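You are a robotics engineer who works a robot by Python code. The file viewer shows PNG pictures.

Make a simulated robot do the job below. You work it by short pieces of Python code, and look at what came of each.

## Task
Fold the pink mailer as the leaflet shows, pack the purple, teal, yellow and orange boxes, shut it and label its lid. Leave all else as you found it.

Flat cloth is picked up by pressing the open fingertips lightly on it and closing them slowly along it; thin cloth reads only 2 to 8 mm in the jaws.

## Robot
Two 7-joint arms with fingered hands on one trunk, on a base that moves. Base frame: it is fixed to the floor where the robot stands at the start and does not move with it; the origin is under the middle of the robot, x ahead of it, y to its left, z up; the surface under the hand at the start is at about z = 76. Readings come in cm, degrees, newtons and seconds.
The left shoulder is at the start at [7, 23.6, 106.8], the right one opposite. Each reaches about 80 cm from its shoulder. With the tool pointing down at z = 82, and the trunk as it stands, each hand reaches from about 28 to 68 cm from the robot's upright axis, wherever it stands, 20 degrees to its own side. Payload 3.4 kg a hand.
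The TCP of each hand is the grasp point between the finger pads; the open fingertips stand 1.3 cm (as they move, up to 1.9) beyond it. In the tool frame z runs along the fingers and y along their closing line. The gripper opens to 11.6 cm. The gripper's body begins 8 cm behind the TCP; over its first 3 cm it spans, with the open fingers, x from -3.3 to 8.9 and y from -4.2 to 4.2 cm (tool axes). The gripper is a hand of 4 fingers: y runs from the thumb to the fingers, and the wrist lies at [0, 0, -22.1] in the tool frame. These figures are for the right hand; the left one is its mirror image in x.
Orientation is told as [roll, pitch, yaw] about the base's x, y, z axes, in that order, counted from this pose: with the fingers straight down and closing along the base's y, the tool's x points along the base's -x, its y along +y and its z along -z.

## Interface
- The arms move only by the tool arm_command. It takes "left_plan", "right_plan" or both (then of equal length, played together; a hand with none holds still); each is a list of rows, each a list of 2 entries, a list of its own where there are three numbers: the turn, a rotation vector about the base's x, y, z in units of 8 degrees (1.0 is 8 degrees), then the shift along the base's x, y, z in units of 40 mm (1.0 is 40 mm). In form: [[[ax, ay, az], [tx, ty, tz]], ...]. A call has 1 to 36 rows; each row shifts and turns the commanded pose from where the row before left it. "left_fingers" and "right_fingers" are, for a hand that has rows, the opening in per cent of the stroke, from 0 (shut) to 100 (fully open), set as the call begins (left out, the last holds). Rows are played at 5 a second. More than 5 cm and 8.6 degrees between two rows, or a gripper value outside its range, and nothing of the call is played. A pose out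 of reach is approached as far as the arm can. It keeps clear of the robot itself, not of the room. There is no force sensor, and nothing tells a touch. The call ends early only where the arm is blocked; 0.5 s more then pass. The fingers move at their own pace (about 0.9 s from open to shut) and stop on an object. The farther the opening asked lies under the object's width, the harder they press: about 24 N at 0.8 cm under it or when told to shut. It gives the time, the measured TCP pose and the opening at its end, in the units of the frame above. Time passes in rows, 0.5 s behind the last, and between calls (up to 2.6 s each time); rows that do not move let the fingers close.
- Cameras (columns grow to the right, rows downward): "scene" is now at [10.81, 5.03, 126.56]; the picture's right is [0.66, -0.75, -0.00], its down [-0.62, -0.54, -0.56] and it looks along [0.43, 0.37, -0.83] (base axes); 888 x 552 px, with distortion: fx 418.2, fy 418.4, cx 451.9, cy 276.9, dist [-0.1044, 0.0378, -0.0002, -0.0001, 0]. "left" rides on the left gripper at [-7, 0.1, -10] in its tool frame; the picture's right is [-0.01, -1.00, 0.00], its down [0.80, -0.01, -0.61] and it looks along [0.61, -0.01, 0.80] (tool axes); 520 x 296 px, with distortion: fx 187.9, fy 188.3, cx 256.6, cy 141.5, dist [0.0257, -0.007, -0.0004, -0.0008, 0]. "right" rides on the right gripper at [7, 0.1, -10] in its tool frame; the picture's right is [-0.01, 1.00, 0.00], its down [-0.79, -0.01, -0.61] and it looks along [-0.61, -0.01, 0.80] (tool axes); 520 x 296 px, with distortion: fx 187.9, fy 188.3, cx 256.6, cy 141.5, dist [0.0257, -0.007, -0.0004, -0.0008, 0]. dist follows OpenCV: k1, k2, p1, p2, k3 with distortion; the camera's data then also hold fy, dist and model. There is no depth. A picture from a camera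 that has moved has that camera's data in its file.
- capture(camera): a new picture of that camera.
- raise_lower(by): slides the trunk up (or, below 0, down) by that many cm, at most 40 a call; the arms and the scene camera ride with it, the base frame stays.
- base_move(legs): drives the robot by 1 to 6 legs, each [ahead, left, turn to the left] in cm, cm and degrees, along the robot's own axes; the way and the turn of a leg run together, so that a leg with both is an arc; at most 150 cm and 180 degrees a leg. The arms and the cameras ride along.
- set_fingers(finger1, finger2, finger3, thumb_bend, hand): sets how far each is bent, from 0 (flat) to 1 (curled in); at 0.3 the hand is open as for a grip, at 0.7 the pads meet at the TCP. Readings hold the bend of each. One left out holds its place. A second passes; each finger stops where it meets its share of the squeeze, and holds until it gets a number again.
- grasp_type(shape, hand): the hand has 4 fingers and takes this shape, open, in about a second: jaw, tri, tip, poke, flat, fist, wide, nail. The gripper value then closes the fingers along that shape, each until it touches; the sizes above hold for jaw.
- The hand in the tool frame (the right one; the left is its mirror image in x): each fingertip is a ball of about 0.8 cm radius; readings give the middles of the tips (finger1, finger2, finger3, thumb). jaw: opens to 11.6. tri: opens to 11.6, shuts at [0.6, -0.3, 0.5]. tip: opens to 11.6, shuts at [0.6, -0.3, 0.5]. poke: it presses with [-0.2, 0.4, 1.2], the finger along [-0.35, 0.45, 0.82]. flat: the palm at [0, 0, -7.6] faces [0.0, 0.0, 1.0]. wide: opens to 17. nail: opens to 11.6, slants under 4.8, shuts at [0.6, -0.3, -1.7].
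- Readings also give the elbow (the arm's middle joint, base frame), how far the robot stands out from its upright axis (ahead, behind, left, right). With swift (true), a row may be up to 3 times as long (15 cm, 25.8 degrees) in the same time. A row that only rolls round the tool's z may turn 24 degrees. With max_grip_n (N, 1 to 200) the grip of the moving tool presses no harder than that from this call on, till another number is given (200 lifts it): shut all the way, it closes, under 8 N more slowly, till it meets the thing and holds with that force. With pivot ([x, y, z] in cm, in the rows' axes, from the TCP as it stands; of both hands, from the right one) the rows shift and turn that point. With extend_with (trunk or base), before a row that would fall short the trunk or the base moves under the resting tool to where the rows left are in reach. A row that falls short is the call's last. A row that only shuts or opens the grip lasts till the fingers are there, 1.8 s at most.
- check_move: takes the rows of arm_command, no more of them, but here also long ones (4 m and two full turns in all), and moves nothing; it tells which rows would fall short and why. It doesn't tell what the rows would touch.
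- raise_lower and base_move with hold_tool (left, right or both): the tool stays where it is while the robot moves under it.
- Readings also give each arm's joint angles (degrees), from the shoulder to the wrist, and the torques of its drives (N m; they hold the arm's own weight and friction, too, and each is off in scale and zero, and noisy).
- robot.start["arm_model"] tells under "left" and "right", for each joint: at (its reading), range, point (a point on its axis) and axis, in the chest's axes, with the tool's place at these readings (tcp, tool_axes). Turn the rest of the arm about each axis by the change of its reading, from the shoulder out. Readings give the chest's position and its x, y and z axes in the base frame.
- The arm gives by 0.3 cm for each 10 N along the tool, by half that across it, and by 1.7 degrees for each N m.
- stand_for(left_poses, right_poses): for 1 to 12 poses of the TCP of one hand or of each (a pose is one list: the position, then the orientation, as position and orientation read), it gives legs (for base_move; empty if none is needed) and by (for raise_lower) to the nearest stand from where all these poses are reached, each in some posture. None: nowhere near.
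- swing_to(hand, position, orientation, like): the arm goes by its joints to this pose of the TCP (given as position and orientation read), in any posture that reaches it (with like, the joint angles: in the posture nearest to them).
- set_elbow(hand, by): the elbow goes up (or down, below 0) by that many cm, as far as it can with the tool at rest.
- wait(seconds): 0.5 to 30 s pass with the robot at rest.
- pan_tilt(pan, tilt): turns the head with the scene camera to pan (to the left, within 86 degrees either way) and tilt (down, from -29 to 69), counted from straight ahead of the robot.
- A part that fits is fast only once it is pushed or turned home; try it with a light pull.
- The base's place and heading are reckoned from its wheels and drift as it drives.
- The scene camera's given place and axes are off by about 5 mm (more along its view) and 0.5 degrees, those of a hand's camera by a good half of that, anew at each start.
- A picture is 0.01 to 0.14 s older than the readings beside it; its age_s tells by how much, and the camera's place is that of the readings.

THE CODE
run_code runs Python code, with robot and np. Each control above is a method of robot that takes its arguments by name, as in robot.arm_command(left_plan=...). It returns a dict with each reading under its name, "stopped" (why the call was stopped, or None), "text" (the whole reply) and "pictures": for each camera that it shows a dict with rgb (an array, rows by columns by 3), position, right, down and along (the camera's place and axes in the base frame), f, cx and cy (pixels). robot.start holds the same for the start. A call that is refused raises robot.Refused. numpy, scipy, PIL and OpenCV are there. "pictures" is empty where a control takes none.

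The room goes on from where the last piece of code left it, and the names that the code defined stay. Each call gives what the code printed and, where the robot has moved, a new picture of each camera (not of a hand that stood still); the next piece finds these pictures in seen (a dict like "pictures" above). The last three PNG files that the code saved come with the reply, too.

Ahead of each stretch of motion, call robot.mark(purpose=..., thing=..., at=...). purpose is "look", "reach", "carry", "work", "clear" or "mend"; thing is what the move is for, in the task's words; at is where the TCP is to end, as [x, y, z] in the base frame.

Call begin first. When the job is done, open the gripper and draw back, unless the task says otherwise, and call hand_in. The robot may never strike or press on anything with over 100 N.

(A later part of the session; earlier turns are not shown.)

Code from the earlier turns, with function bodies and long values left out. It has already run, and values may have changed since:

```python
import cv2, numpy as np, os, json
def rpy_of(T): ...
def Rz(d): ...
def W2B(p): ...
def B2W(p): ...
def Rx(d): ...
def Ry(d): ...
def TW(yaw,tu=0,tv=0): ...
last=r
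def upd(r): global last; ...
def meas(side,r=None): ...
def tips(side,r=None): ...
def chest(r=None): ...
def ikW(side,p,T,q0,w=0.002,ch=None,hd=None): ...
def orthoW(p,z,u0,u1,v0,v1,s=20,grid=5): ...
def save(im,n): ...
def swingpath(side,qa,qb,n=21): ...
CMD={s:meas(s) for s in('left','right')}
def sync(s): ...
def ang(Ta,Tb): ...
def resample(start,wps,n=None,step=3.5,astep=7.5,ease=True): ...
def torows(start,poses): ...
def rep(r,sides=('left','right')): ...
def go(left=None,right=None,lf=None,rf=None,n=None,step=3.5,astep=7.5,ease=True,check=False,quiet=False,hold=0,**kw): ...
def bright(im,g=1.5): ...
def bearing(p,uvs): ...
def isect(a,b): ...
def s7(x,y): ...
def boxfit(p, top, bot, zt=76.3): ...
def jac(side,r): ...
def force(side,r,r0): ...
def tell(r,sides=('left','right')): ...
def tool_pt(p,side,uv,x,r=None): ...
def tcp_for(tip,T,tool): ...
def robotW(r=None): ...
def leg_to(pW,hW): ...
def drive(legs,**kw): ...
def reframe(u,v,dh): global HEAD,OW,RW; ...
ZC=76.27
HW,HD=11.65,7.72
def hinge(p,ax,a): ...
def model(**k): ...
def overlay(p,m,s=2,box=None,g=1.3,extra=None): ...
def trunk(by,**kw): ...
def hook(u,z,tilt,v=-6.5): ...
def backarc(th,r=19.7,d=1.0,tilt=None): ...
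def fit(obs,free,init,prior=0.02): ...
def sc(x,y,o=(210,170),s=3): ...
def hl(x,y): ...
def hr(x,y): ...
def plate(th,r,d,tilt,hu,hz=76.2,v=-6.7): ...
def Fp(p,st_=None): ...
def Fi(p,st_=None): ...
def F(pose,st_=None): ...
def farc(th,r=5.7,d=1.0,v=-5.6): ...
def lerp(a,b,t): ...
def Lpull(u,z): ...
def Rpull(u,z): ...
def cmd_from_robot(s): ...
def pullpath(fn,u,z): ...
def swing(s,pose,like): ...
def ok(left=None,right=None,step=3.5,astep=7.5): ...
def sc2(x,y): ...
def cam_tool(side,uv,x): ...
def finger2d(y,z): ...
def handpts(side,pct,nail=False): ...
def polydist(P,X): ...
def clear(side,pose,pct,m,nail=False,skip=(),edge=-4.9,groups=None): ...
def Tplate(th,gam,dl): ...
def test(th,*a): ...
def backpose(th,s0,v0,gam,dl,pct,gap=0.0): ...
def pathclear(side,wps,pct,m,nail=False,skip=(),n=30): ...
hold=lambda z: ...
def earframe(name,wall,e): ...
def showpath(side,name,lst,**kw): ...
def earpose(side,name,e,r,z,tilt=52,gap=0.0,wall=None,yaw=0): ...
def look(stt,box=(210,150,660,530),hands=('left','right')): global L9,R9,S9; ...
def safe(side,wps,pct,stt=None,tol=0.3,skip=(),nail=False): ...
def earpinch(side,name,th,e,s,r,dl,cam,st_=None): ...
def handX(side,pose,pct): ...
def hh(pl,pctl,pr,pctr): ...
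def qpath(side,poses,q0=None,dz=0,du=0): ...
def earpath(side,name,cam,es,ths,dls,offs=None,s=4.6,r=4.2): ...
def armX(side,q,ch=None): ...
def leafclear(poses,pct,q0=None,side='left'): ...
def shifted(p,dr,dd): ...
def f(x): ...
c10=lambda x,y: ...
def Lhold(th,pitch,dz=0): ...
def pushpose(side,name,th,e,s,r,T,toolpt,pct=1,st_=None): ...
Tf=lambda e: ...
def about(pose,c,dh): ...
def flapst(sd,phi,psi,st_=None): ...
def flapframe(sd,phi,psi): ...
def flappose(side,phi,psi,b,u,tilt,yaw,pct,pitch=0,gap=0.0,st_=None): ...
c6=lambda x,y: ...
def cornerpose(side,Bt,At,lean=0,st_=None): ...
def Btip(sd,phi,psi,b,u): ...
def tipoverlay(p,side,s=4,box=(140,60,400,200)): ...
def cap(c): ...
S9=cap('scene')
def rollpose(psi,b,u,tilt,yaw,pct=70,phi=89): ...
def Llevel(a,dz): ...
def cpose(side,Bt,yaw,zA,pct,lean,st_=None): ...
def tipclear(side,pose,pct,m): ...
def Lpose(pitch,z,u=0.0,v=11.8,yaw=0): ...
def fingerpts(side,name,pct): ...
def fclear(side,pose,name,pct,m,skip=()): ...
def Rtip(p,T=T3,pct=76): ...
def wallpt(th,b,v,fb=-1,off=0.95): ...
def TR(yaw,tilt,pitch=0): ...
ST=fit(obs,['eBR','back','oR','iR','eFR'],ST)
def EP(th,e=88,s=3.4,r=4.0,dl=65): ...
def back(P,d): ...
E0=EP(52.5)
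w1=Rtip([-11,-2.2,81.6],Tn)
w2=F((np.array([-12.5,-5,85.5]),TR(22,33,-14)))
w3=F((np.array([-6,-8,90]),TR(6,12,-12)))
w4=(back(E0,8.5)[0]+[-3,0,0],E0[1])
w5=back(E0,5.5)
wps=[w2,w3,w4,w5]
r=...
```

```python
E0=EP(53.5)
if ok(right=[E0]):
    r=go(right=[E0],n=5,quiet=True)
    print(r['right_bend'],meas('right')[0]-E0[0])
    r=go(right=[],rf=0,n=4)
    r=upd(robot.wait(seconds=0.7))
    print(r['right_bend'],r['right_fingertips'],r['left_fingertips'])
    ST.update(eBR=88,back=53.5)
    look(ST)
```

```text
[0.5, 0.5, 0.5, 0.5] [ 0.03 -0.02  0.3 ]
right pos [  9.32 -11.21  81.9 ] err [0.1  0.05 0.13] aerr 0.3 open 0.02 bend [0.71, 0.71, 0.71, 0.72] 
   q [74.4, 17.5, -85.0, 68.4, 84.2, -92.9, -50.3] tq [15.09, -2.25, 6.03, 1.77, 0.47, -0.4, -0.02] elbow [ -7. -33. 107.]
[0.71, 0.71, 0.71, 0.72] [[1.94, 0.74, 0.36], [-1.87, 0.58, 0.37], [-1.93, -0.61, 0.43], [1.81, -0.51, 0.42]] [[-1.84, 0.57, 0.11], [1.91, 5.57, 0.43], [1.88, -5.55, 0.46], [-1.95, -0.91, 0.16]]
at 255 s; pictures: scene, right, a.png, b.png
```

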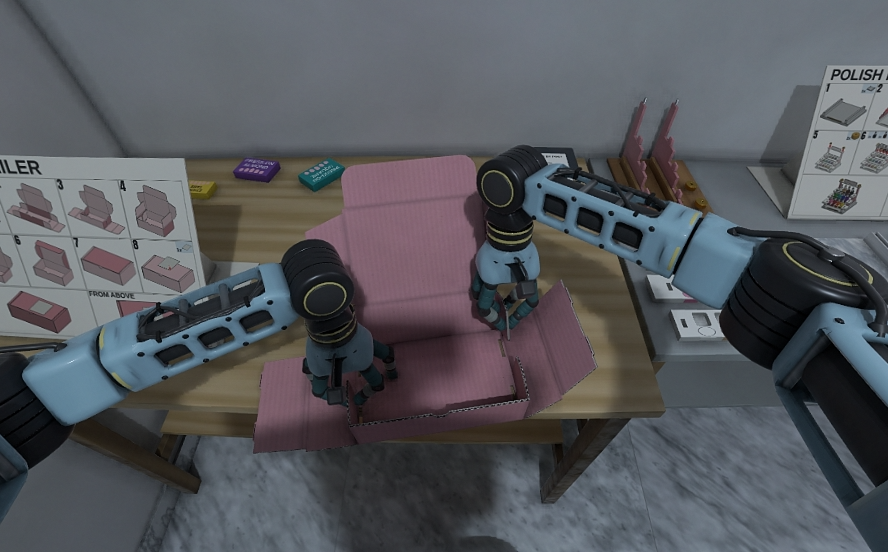

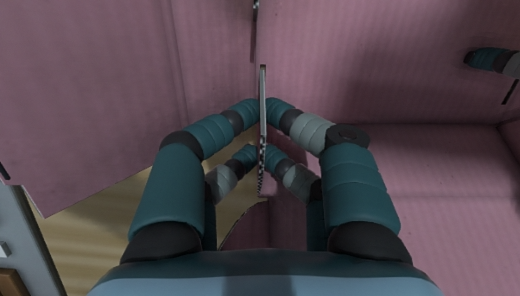

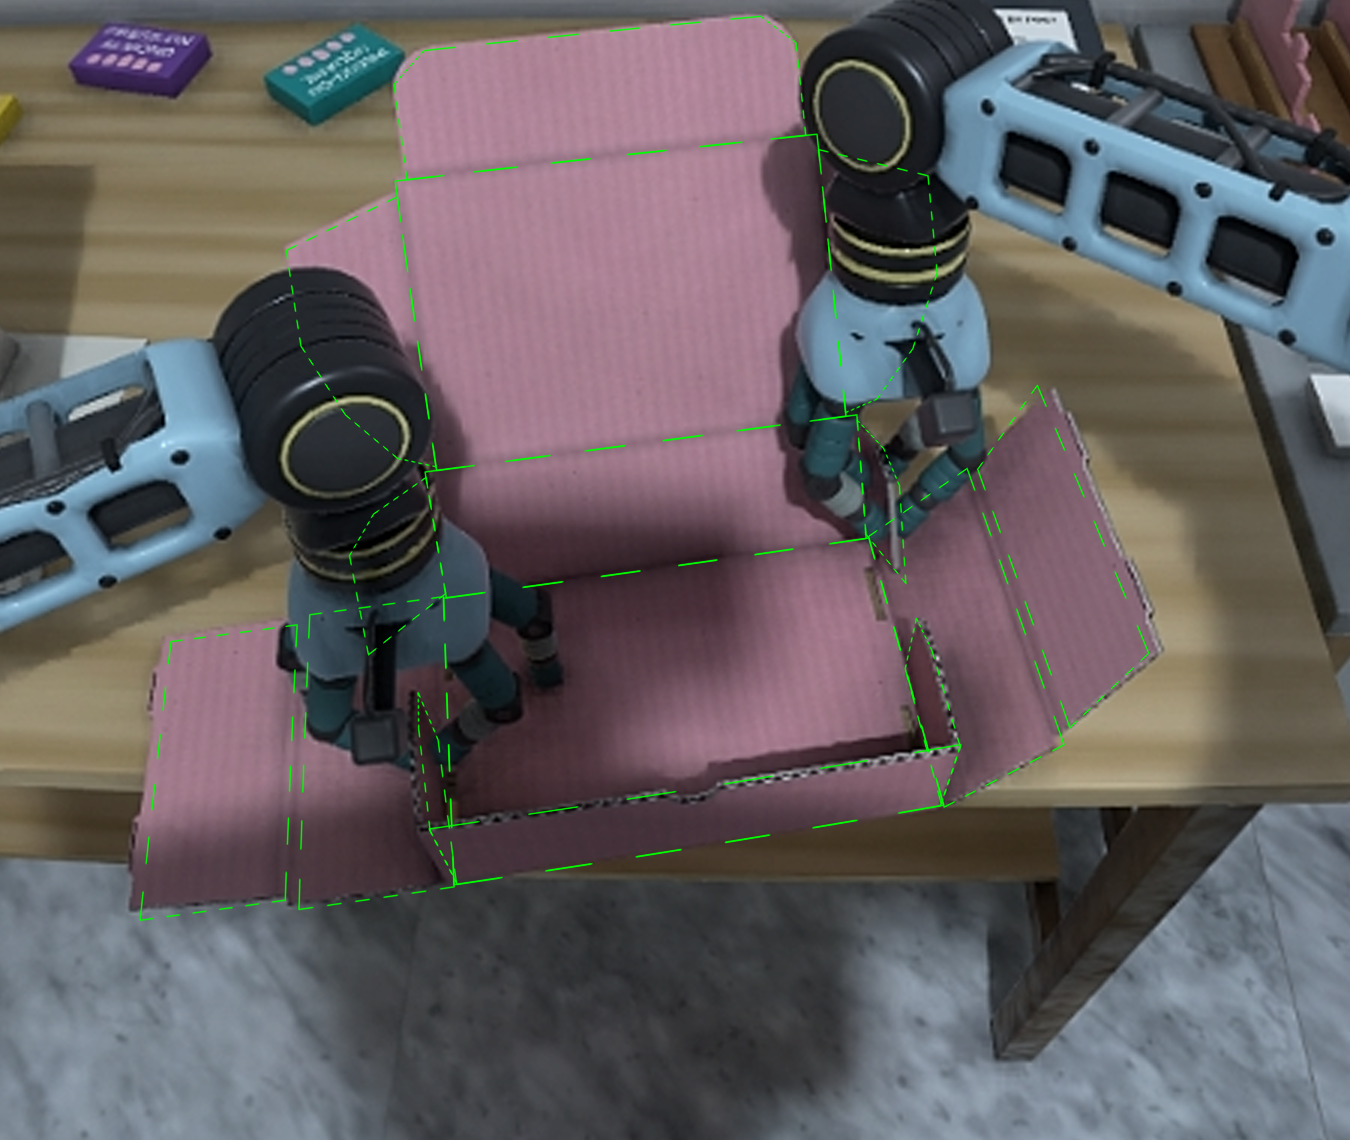

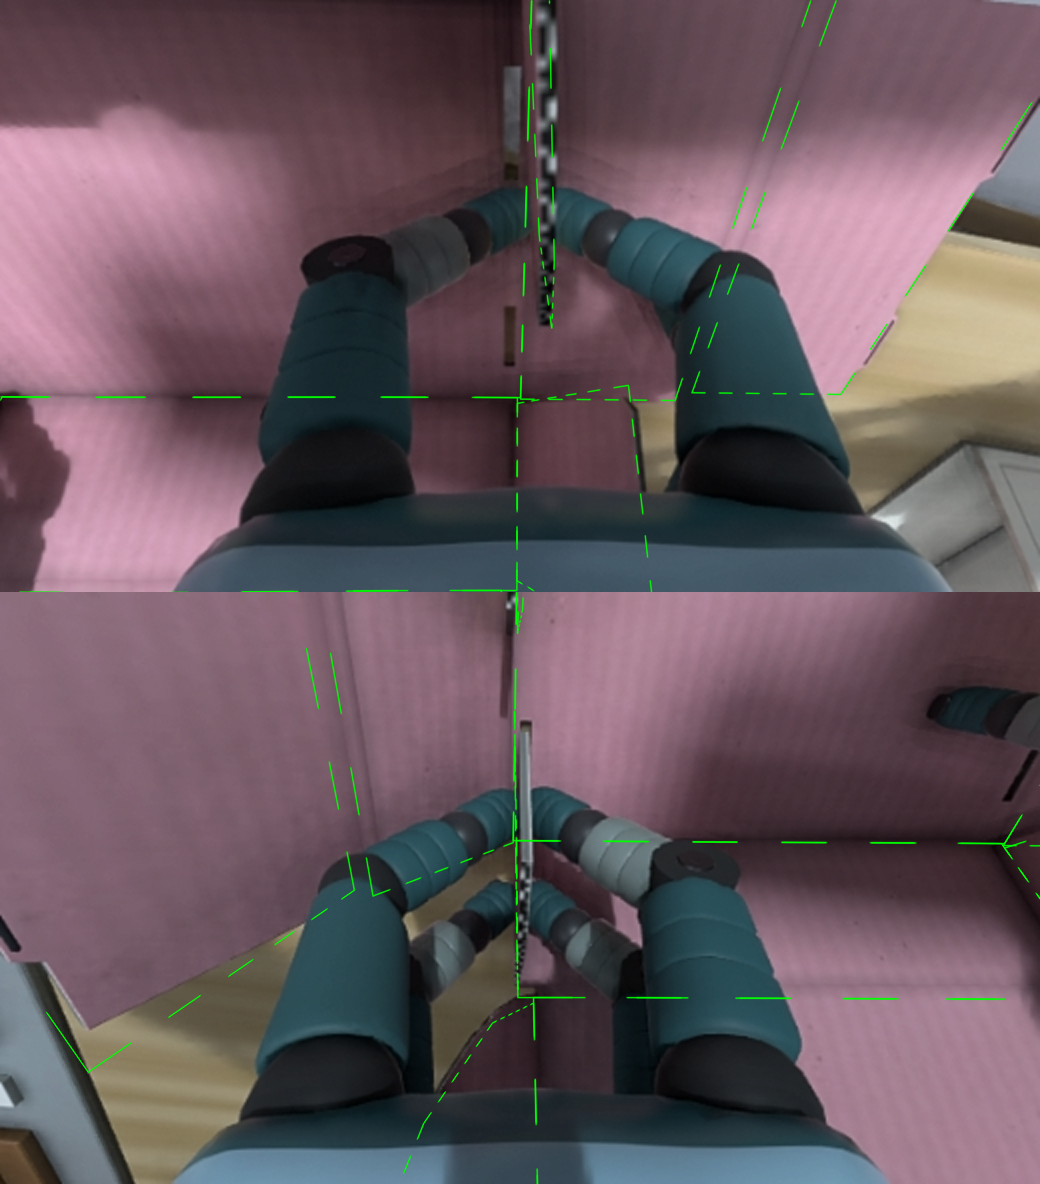

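```python
pm,Tm_=meas('left');tp=np.array([-1.9,-0.17,0.13]);PP=pm+Tm_@tp
print('pinch',Fi(PP))
def Lrock(pitch,dz=0.0):
    T=Lpose(pitch,0)[1];return (PP+[0,0,dz]-T@tp,T)
L1=Lrock(3.5,-0.15);print(L1[0],CMD['left'][0])
for th in(62,70,80,91):
    mm=model(**{**ST,'back':th});print(th,{k:v for k,v in clear('left',L1,80,{k:mm[k] for k in('eBL','back','lid','wL','tuck')},edge=999).items() if v[0]<2.5},clear('left',L1,80,mm)['cam'])
sw=[EP(t) for t in(60,66,72,78,84,91.5)]
if ok(left=[L1],right=sw):
    robot.mark(purpose='work',thing='pink mailer back wall',at=W2B(sw[-1][0]).tolist())
    rb=last
    r=go(left=[L1],right=sw[:1],n=4,quiet=True)
    r=go(right=sw[1:],n=9)
    print(force('right',r,rb),r['right_fingertips'],r['left_fingertips'],np.round([Fi(p) for p in tips('left')],2))
    ST.update(back=91)
    look(ST,box=(210,110,660,490))
```

```text
pinch [-1.81 11.84 77.74]
[-1.43 10.49 77.84] [-1.53 10.61 76.75]
62 {'tip-': (2.2, 'eBL'), 'mid-': (0.9, 'eBL'), 'prox-': (1.0, 'eBL')} (3.1, 'front')
70 {'tip-': (1.8, 'eBL'), 'mid-': (0.7, 'eBL'), 'prox-': (0.5, 'eBL'), 'body': (2.4, 'eBL')} (3.1, 'front')
80 {'tip-': (1.6, 'eBL'), 'mid-': (0.3, 'eBL'), 'prox-': (-0.1, 'eBL')} (3.1, 'front')
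91 {'tip-': (1.6, 'eBL'), 'mid-': (0.6, 'eBL'), 'prox-': (0.6, 'eBL')} (2.9, 'wL')
right pos [  6.22 -11.79  80.03] err [0.16 0.05 0.12] aerr 0.2 open 0.02 bend [0.71, 0.71, 0.71, 0.72] 
   q [67.9, 40.2, -93.5, 115.9, 41.5, -72.1, -17.8] tq [9.73, 0.28, 5.22, 1.95, -0.12, 0.23, -0.09] elbow [-12. -43. 105.]
[  7.16   3.65 -12.94] [[1.94, 0.74, 0.36], [-1.87, 0.58, 0.37], [-1.93, -0.61, 0.43], [1.81, -0.51, 0.42]] [[-1.84, 0.57, 0.11], [1.86, 5.53, 0.53], [1.86, -5.26, 0.59], [-1.95, -0.91, 0.16]] [[-1.52 11.1  77.75]
 [ 2.2   6.14 77.52]
 [ 2.2  16.94 77.51]
 [-1.63 12.58 77.71]]
at 259 s; pictures: scene, right, left, a.png, b.png
```

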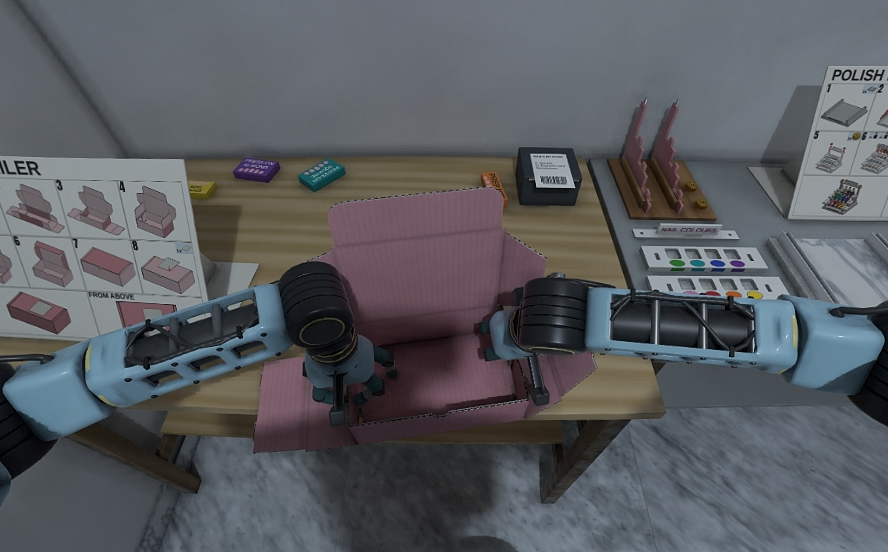

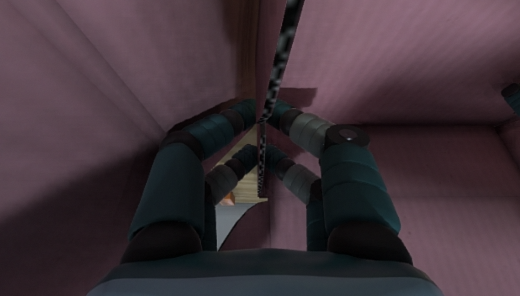

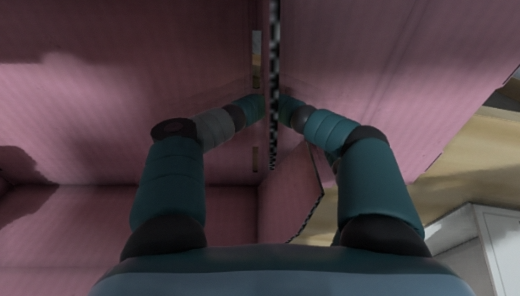

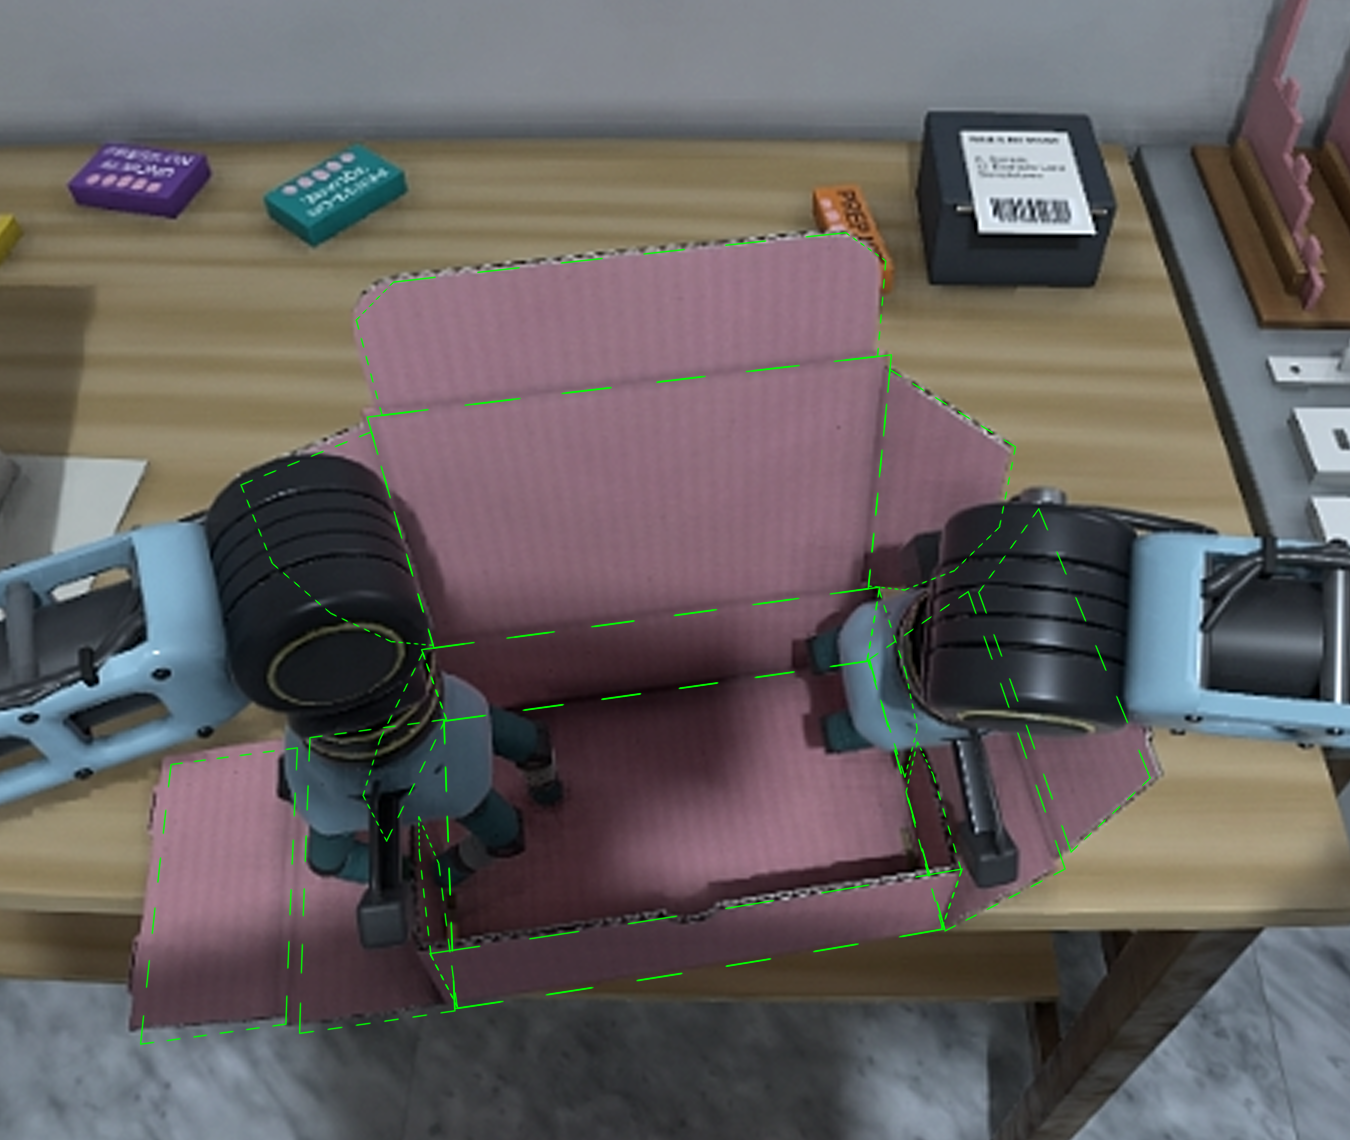

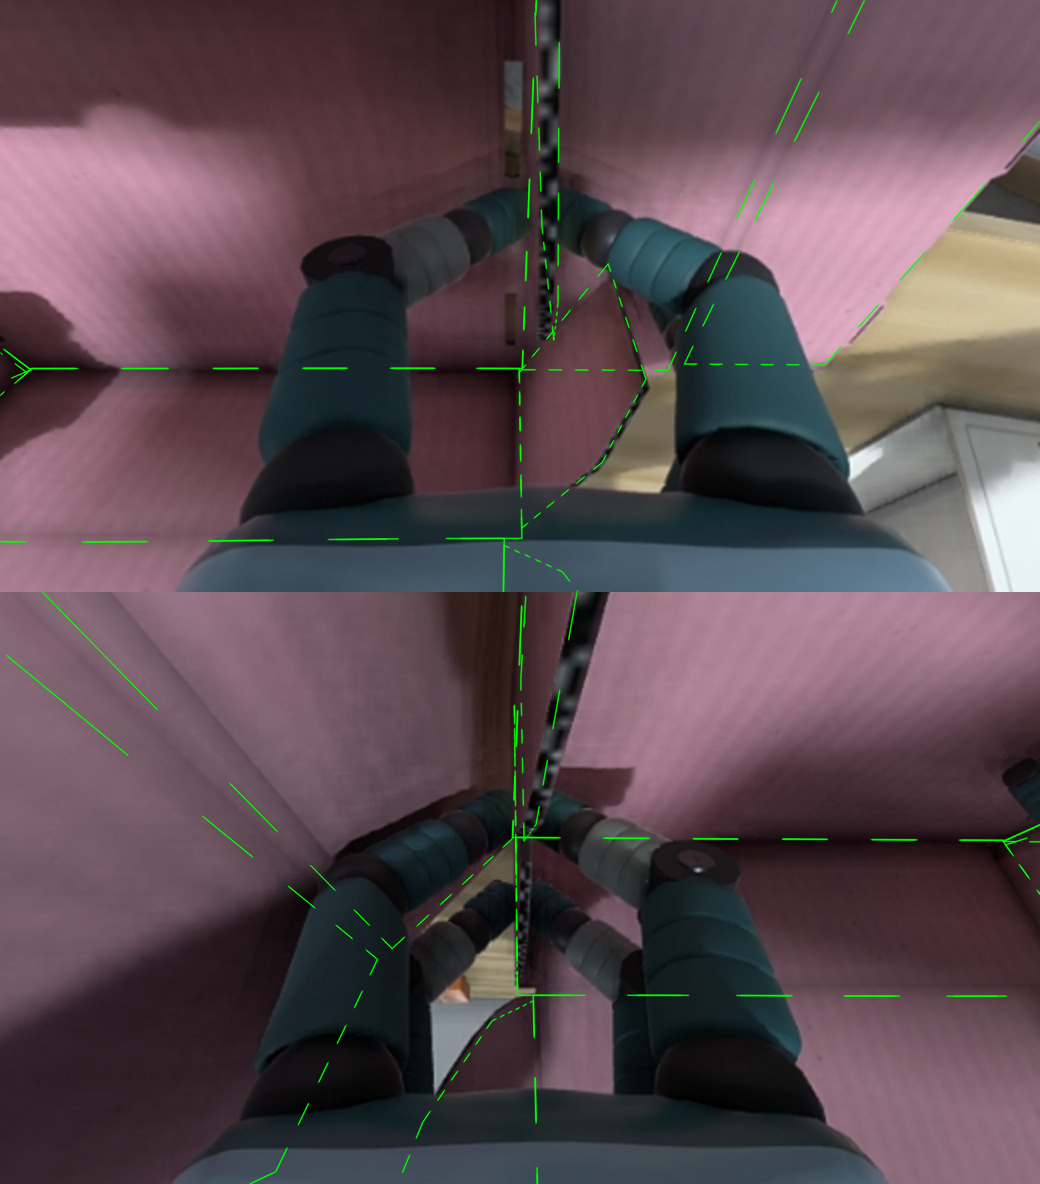

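```python
robot.mark(purpose='work',thing='pink mailer back-left ear',at=W2B(CMD['left'][0]).tolist())
r=upd(robot.set_fingers(finger2=0.63,finger3=0.63,hand='left'))
print(r['clock'],r['left_bend'],r['left_fingertips'])
if abs(r['left_bend'][1]-r['left_bend'][2])<0.04:
    r=upd(robot.set_fingers(finger2=0.745,finger3=0.745,hand='left'))
    print(r['clock'],r['left_bend'],r['left_fingertips'])
    r=upd(robot.wait(seconds=1.2))
    print(r['clock'],r['left_bend'],r['left_fingertips'],np.round([Fi(p) for p in tips('left')],2))
ST.update(eBL=88)
look(ST,box=(210,110,660,490),hands=('left',))
```

```text
259.7 [0.72, 0.61, 0.61, 0.66] [[-1.84, 0.57, 0.11], [1.93, 1.98, 0.54], [1.9, -2.03, 0.46], [-1.95, -0.91, 0.16]]
260.5 [0.72, 0.71, 0.71, 0.66] [[-1.84, 0.57, 0.11], [1.89, 0.8, 0.32], [1.88, -0.71, 0.14], [-1.95, -0.91, 0.16]]
261.7 [0.72, 0.71, 0.71, 0.66] [[-1.84, 0.57, 0.11], [1.88, 0.66, 0.18], [1.86, -0.72, 0.31], [-1.95, -0.91, 0.16]] [[-1.52 11.12 77.72]
 [ 2.2  11.04 77.87]
 [ 2.19 12.42 77.74]
 [-1.63 12.6  77.67]]
at 262 s; pictures: scene, a.png, b.png
```

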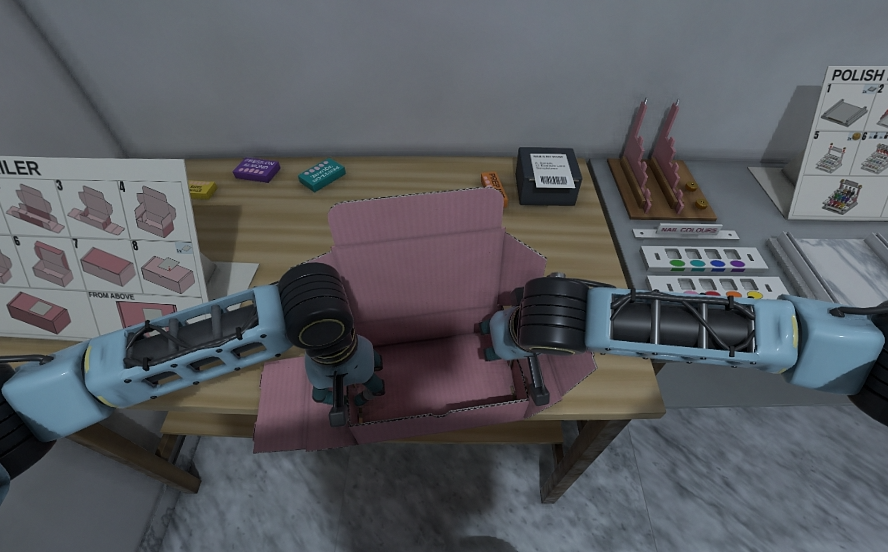

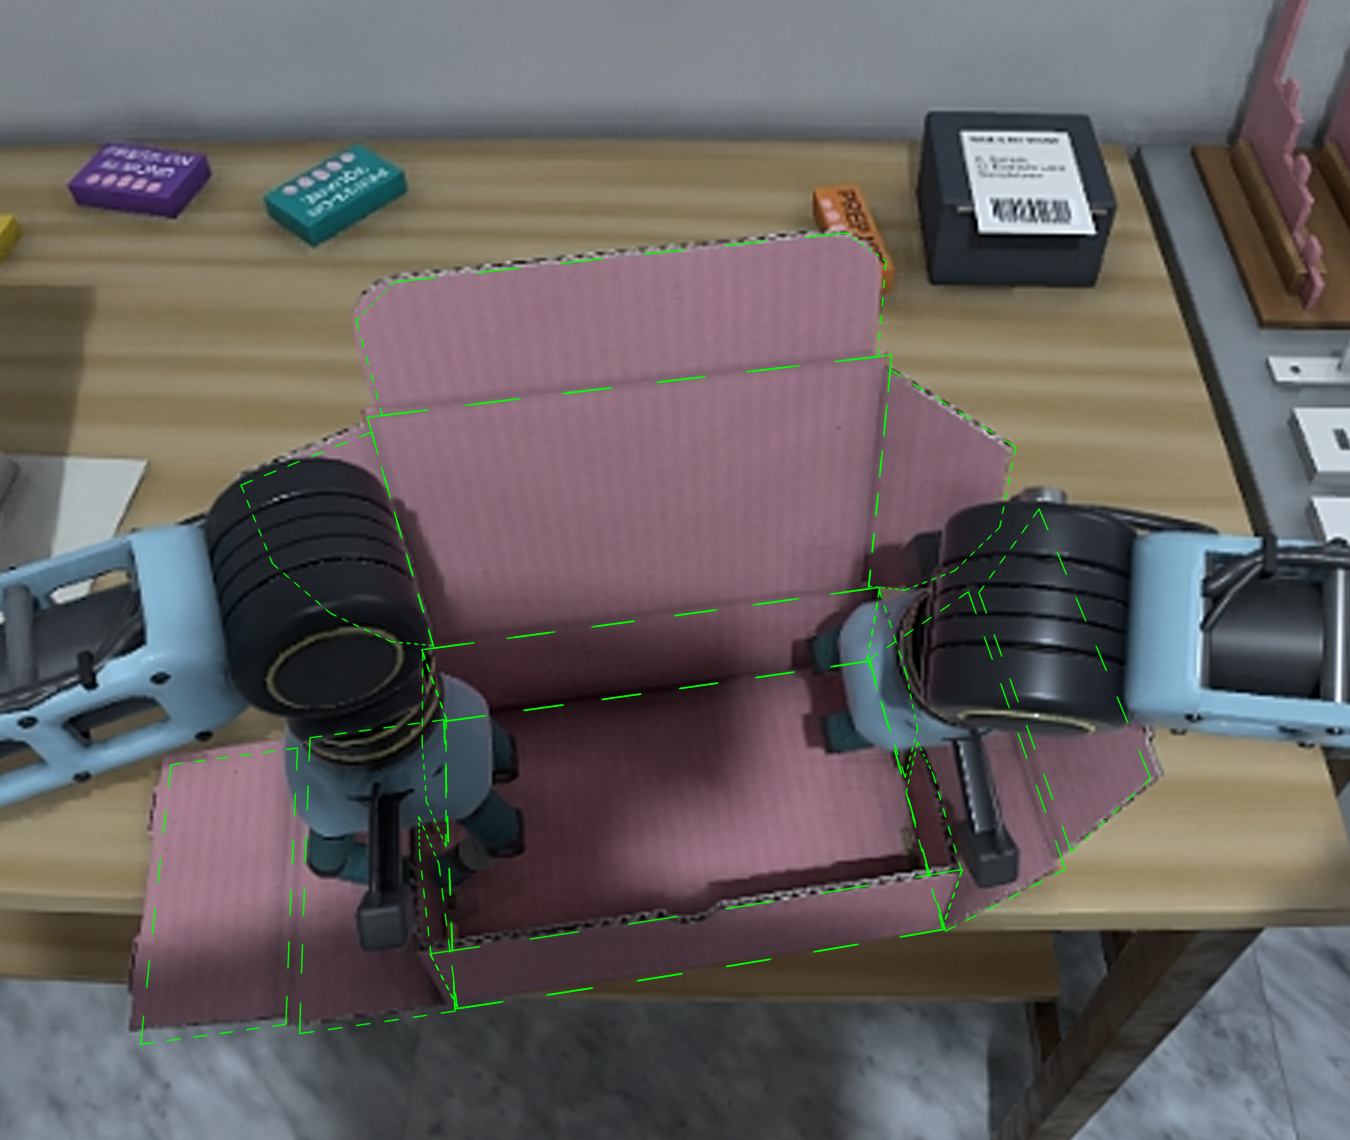

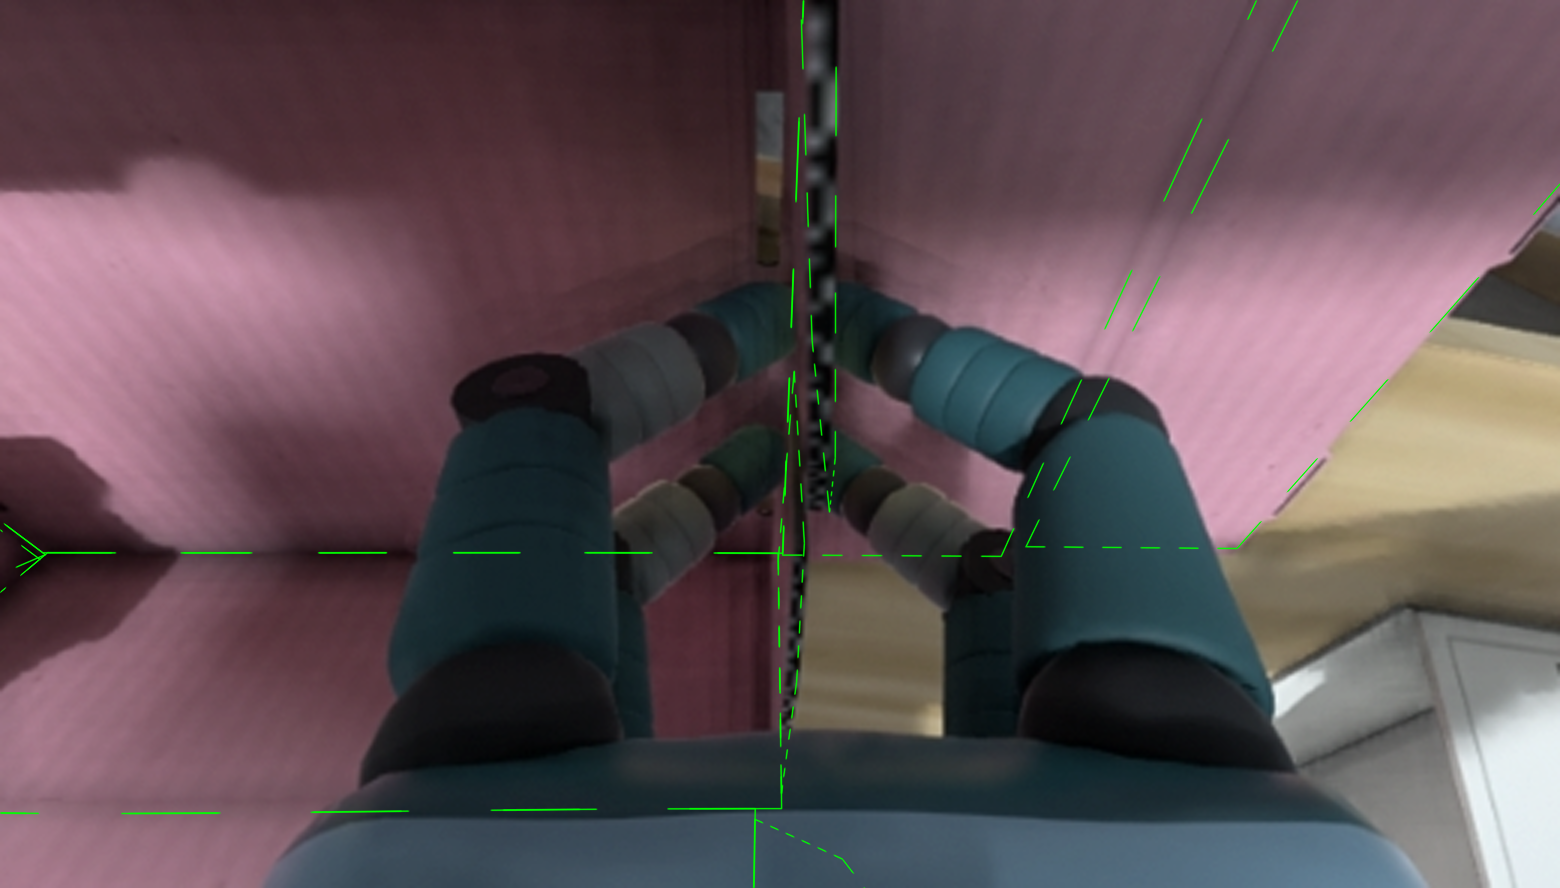

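```python
T=Lpose(2.2,0)[1];L2=(CMD['left'][0]+[-0.15,0,-1.5],T)
if ok(left=[L2]):
    robot.mark(purpose='work',thing='pink mailer (hold by the left ears)',at=W2B(L2[0]).tolist())
    rb=last
    r=go(left=[L2],n=7)
    print(force('left',r,rb),r['left_fingertips'],np.round([Fi(p) for p in tips('left')],2))
    look(ST,box=(210,110,660,490),hands=('left',))
```

```text
left pos [-1.4  10.6  77.31] err [0.18 0.11 0.97] aerr 0.5 open 0.0 bend [0.72, 0.71, 0.71, 0.66] 
   q [49.0, 43.8, -72.6, 114.7, 56.3, -90.2, -14.1] tq [0.93, 1.11, -1.25, -0.25, 0.71, 0.15, -0.05] elbow [-17.  37. 101.]
[ -1.15  -1.74 -24.5 ] [[-1.94, 0.47, -0.04], [1.88, 0.66, 0.18], [1.89, -0.71, 0.2], [-1.86, -0.78, -0.01]] [[-1.82 11.3  77.26]
 [ 2.01 11.11 77.21]
 [ 2.02 12.48 77.2 ]
 [-1.74 12.55 77.24]]
at 264 s; pictures: scene, left, a.png, b.png
```

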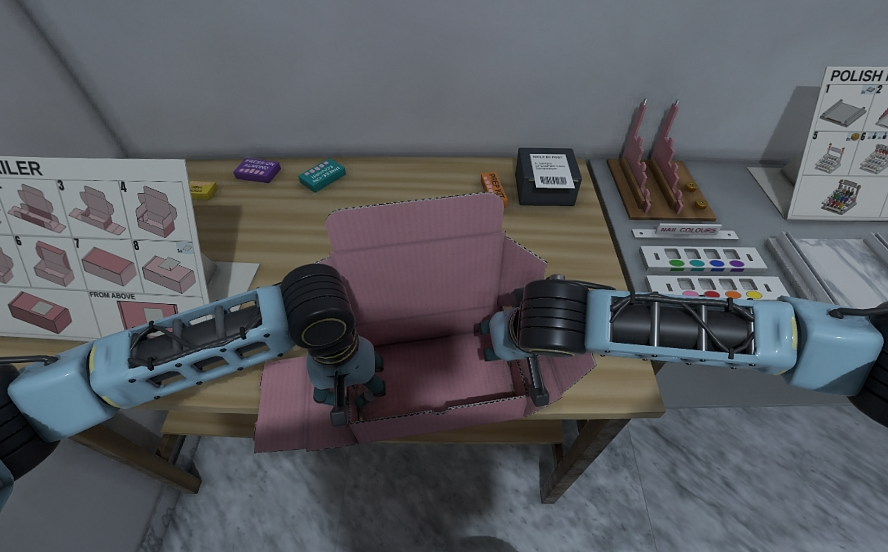

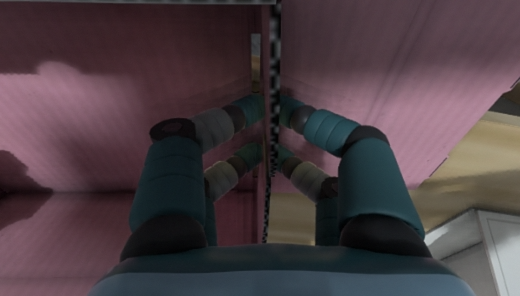

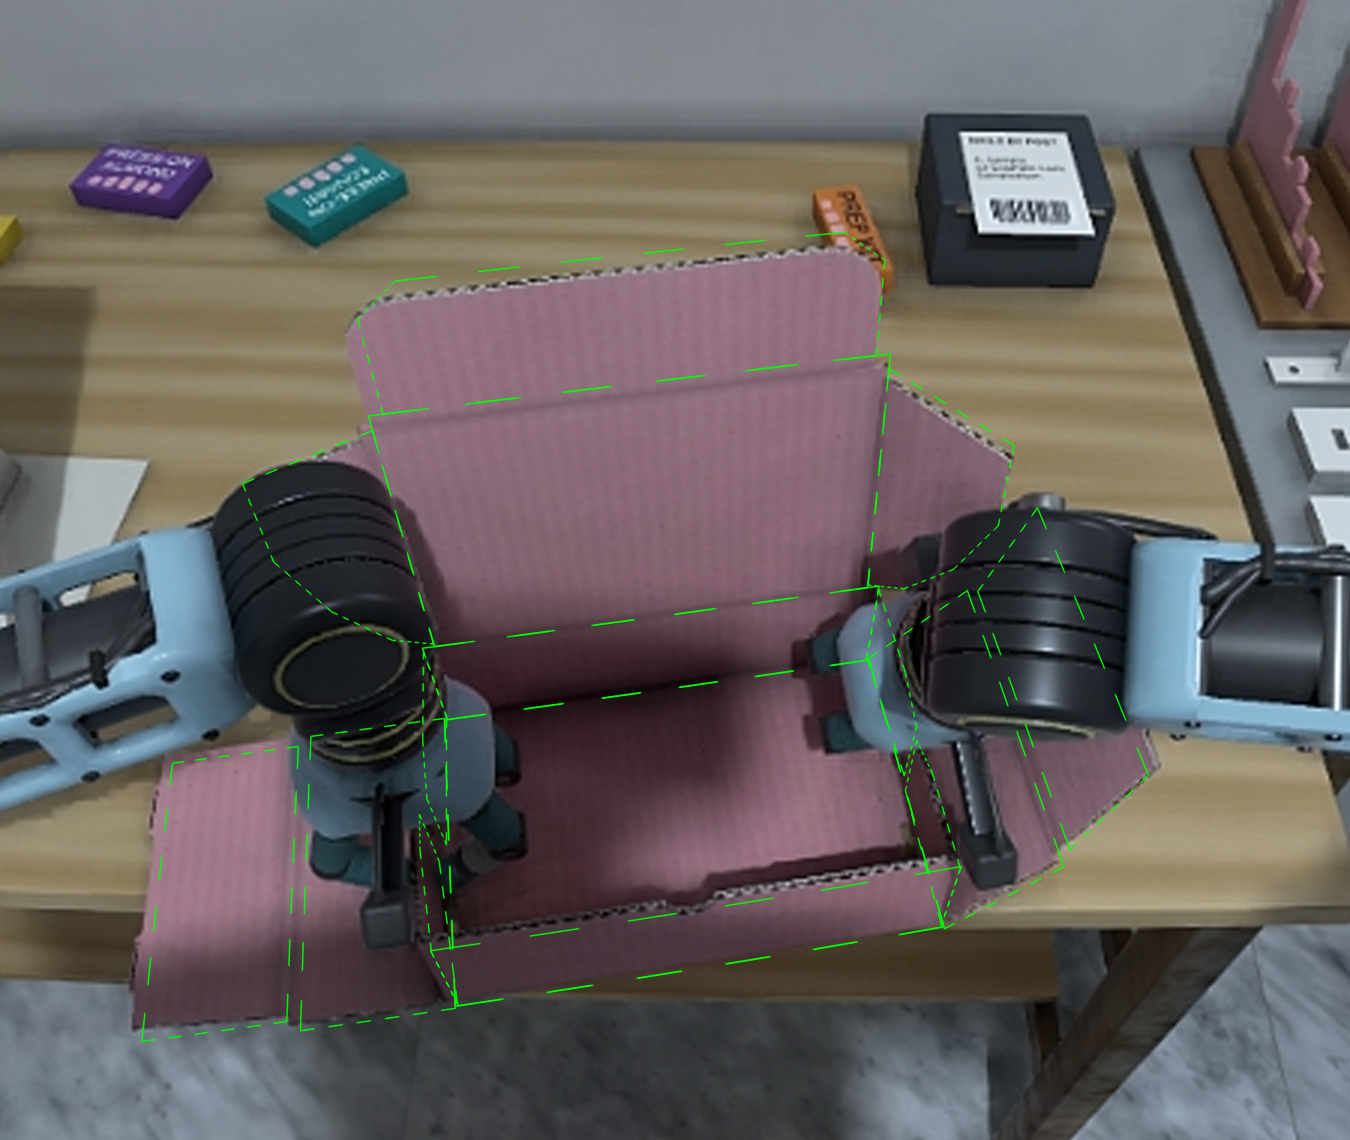

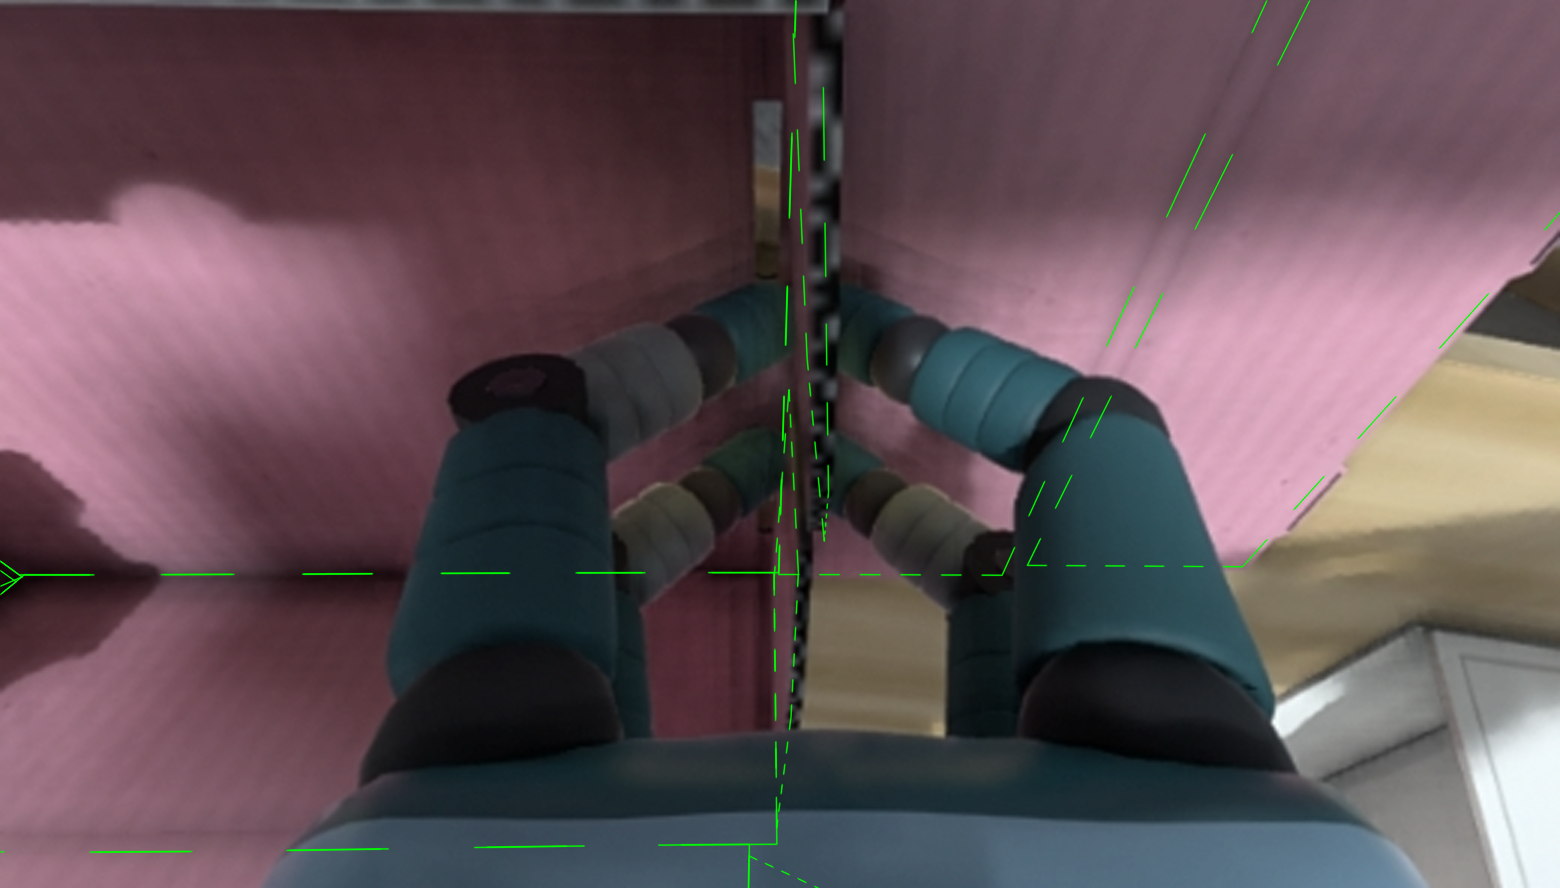

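```python
bx=(210,110)
def sc3(x,y): return (bx[0]+(x+0.5)/3-0.5,bx[1]+(y+0.5)/3-0.5)
obs=[(S9,'lid',1,sc3(360,428)),(S9,'lid',2,sc3(887,364)),(S9,'wR',4,sc3(1012,460)),(S9,'front',1,sc3(424,938)),(S9,'front',2,sc3(952,858)),(S9,'iR',1,sc3(1160,768)),(S9,'tuck',2,sc3(380,300)),(S9,'tuck',3,sc3(848,249)),(S9,'iL',1,sc3(133,1028))]
ST.update(back=94)
ST=fit(obs,['lid','wR','front','oR','y'],ST)
def wingframe(sd,a,st_=None):
    s_=st_ or ST;sg=1 if sd=='L' else -1;th=np.radians(s_['back']);lam=np.radians(s_['back']+s_['lid'])
    o=np.array([HD+7.1*np.cos(th),10.9*sg,ZC-0.1+7.1*np.sin(th)]);sd_=np.array([np.cos(lam),0,np.sin(lam)]);n=np.array([-np.sin(lam),0,np.cos(lam)])
    return o,sd_,np.cos(np.radians(a))*np.array([0,sg,0.])+np.sin(np.radians(a))*n
def wingpose(side,a,s0=8.8,w0=2.9,t=28,cam=1,st_=None):
    o,sd_,wd=wingframe('L' if side=='left' else 'R',a,st_);c,s=np.cos(np.radians(t)),np.sin(np.radians(t))
    z=-(c*sd_+s*wd);x=cam*(s*sd_-c*wd)*(1 if side=='right' else -1);T=np.c_[x,np.cross(z,x),z]
    return F((o+s0*sd_+w0*wd-0.4*z,T),st_)
for cam in(1,-1):
    Ps=[wingpose('right',a,cam=cam) for a in(35,10,-15,-40)]
    print(cam,qpath('right',[back(Ps[0],7)]+Ps))
    for a,P in zip((35,10,-15,-40),Ps): print(a,{k:v for k,v in clear('right',P,2,model(**{**ST,'wR':a}),skip=('wR',)).items() if v[0]<2})
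```

```text
{'x': 0.6, 'tip': 0.0, 'back': 94, 'y': -0.7, 'h': 10.4, 'lid': -7.1, 'front': 94.9, 'eFL': 85, 'eFR': 89.2, 'eBR': 88, 'wR': 37.1, 'eBL': 88, 'oR': 42.7, 'sR': 12, 'iR': 13.6} res [0.8 1.1 0.  0.5 0.5 3.4 1.9 1.7 4.2]
1 (array([[  77.68,   51.92,  -67.53,  108.18,   93.67,  -79.11,   80.3 ],
       [  72.52,   46.85,  -72.3 ,  105.17,   86.32,  -72.21,   80.93],
       [  72.19,   40.07,  -69.39,   89.06,   97.35,  -80.75,   46.25],
       [  75.23,   28.26,  -69.53,   68.3 ,  101.7 ,  -93.44,   15.23],
       [  80.75,   11.66,  -72.75,   41.06,  100.23, -105.74,  -17.07]]), 0.0)
35 {'tip+': (0.6, 'lid'), 'mid+': (1.2, 'lid'), 'tip-': (0.6, 'lid'), 'mid-': (1.2, 'lid'), 'cam': (1.1, 'tuck')}
10 {'tip+': (0.6, 'lid'), 'mid+': (1.2, 'lid'), 'tip-': (0.6, 'lid'), 'mid-': (1.2, 'lid'), 'cam': (1.1, 'tuck')}
-15 {'tip+': (0.6, 'lid'), 'mid+': (1.2, 'lid'), 'tip-': (0.6, 'lid'), 'mid-': (1.2, 'lid'), 'cam': (1.1, 'tuck')}
-40 {'tip+': (0.6, 'lid'), 'mid+': (1.2, 'lid'), 'tip-': (0.6, 'lid'), 'mid-': (1.2, 'lid'), 'cam': (1.1, 'tuck')}
-1 (array([[  75.49,   51.31,  -64.87,  108.15,   92.53,  -80.47,  -99.63],
       [  70.41,   46.33,  -69.72,  105.14,   85.15,  -73.61,  -99.19],
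       [  70.58,   39.55,  -67.1 ,   89.03,   95.96,  -81.97, -133.62],
       [  74.12,   27.85,  -67.56,   68.27,  100.19,  -94.39, -164.59],
       [  71.24,   20.91,  -59.8 ,   68.23,   90.02, -104.75, -172.  ]]), 5.23)
35 {'tip+': (0.6, 'lid'), 'mid+': (1.2, 'lid'), 'tip-': (0.6, 'lid'), 'mid-': (1.2, 'lid')}
10 {'tip+': (0.6, 'lid'), 'mid+': (1.2, 'lid'), 'tip-': (0.6, 'lid'), 'mid-': (1.2, 'lid')}
-15 {'tip+': (0.6, 'lid'), 'mid+': (1.2, 'lid'), 'tip-': (0.6, 'lid'), 'mid-': (1.2, 'lid')}
-40 {'tip+': (0.6, 'lid'), 'mid+': (1.2, 'lid'), 'tip-': (0.6, 'lid'), 'mid-': (1.2, 'lid')}
at 264 s; pictures: none, as the robot has not moved
```

```python
C=CMD['right'];sh=Rz(ST['h'])@np.array([0,0.9,0])
a1=(C[0]+sh,C[1]);a2=back(a1,9.5)
W0=wingpose('right',36)
a3=F((np.array([-3.0,-15.5,97.5]),Rz(-55)@Rx(18)@TW(0,8)))
a4=back(W0,9);a4=(a4[0]+Rz(ST['h'])@[-2,-0.5,0],a4[1]);a5=back(W0,5.5)
m=model(**ST)
print(pathclear('right',[a1,a2],18,m),Fi(a2[0]),Fi(a4[0]),Fi(a5[0]))
sv=CMD['right'];CMD['right']=a2;print(pathclear('right',[a3,a4,a5,W0],45,m));CMD['right']=sv
print(qpath('right',[a1,a2,a3,a4,a5])[0].round(),[hh(meas('left'),2,p,45) for p in(a2,a3,a4,a5)],ok(right=[a1,a2,a3,a4,a5]))
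```

```text
{'tip+': (1.0, 'eBR'), 'mid+': (1.4, 'eBR'), 'tip-': (-0.4, 'oR'), 'mid-': (-0.1, 'oR'), 'prox-': (1.1, 'wR'), 'cam': (1.4, 'front')} [ -0.88 -11.18  88.41] [  1.86 -17.32 100.56] [  4.65 -15.49  97.42]
{'cam': (1.1, 'tuck')}
[[ 68.  38. -94. 114.  41. -73. -17.]
 [ 75.  43. -88. 130.  51. -84. -14.]
 [ 79.  53. -70. 132.  76. -92.  33.]
 [ 76.  57. -62. 114.  95. -82.  83.]
 [ 74.  51. -66. 108.  90. -79.  82.]] [11.9, 16.2, 18.4, 16.9] True
at 264 s; pictures: scene
```

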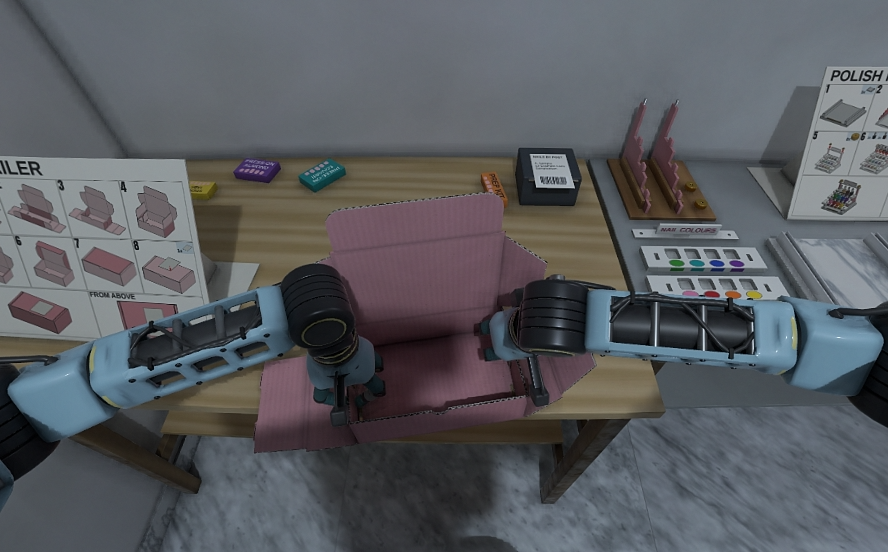

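```python
robot.mark(purpose='clear',thing='pink mailer back-right ear',at=W2B(a2[0]).tolist())
r=go(right=[a1],rf=18,n=3,quiet=True)
print(r['right_bend'])
if max(r['right_bend'])<0.66:
    r=go(right=[a2],n=4,quiet=True)
    robot.mark(purpose='mend',thing='pink mailer right wing',at=W2B(W0[0]).tolist())
    r=go(right=[a3,a4,a5],rf=45)
print(r['left_fingertips'])
look(ST,box=(210,110,660,490))
```

```text
[0.63, 0.63, 0.62, 0.63]
right pos [  7.94 -15.12  97.53] err [-0.03 -0.02  0.11] aerr 0.3 open 5.2 bend [0.52, 0.52, 0.52, 0.52] 
   q [70.0, 50.1, -60.6, 109.6, 88.3, -81.4, 82.2] tq [10.17, 0.36, 6.0, 1.06, 0.06, 0.47, 0.0] elbow [-15. -46. 109.]
[[-1.94, 0.47, -0.04], [1.89, 0.61, 0.18], [1.9, -0.74, 0.18], [-1.86, -0.78, -0.01]]
at 271 s; pictures: scene, right, a.png, b.png
```

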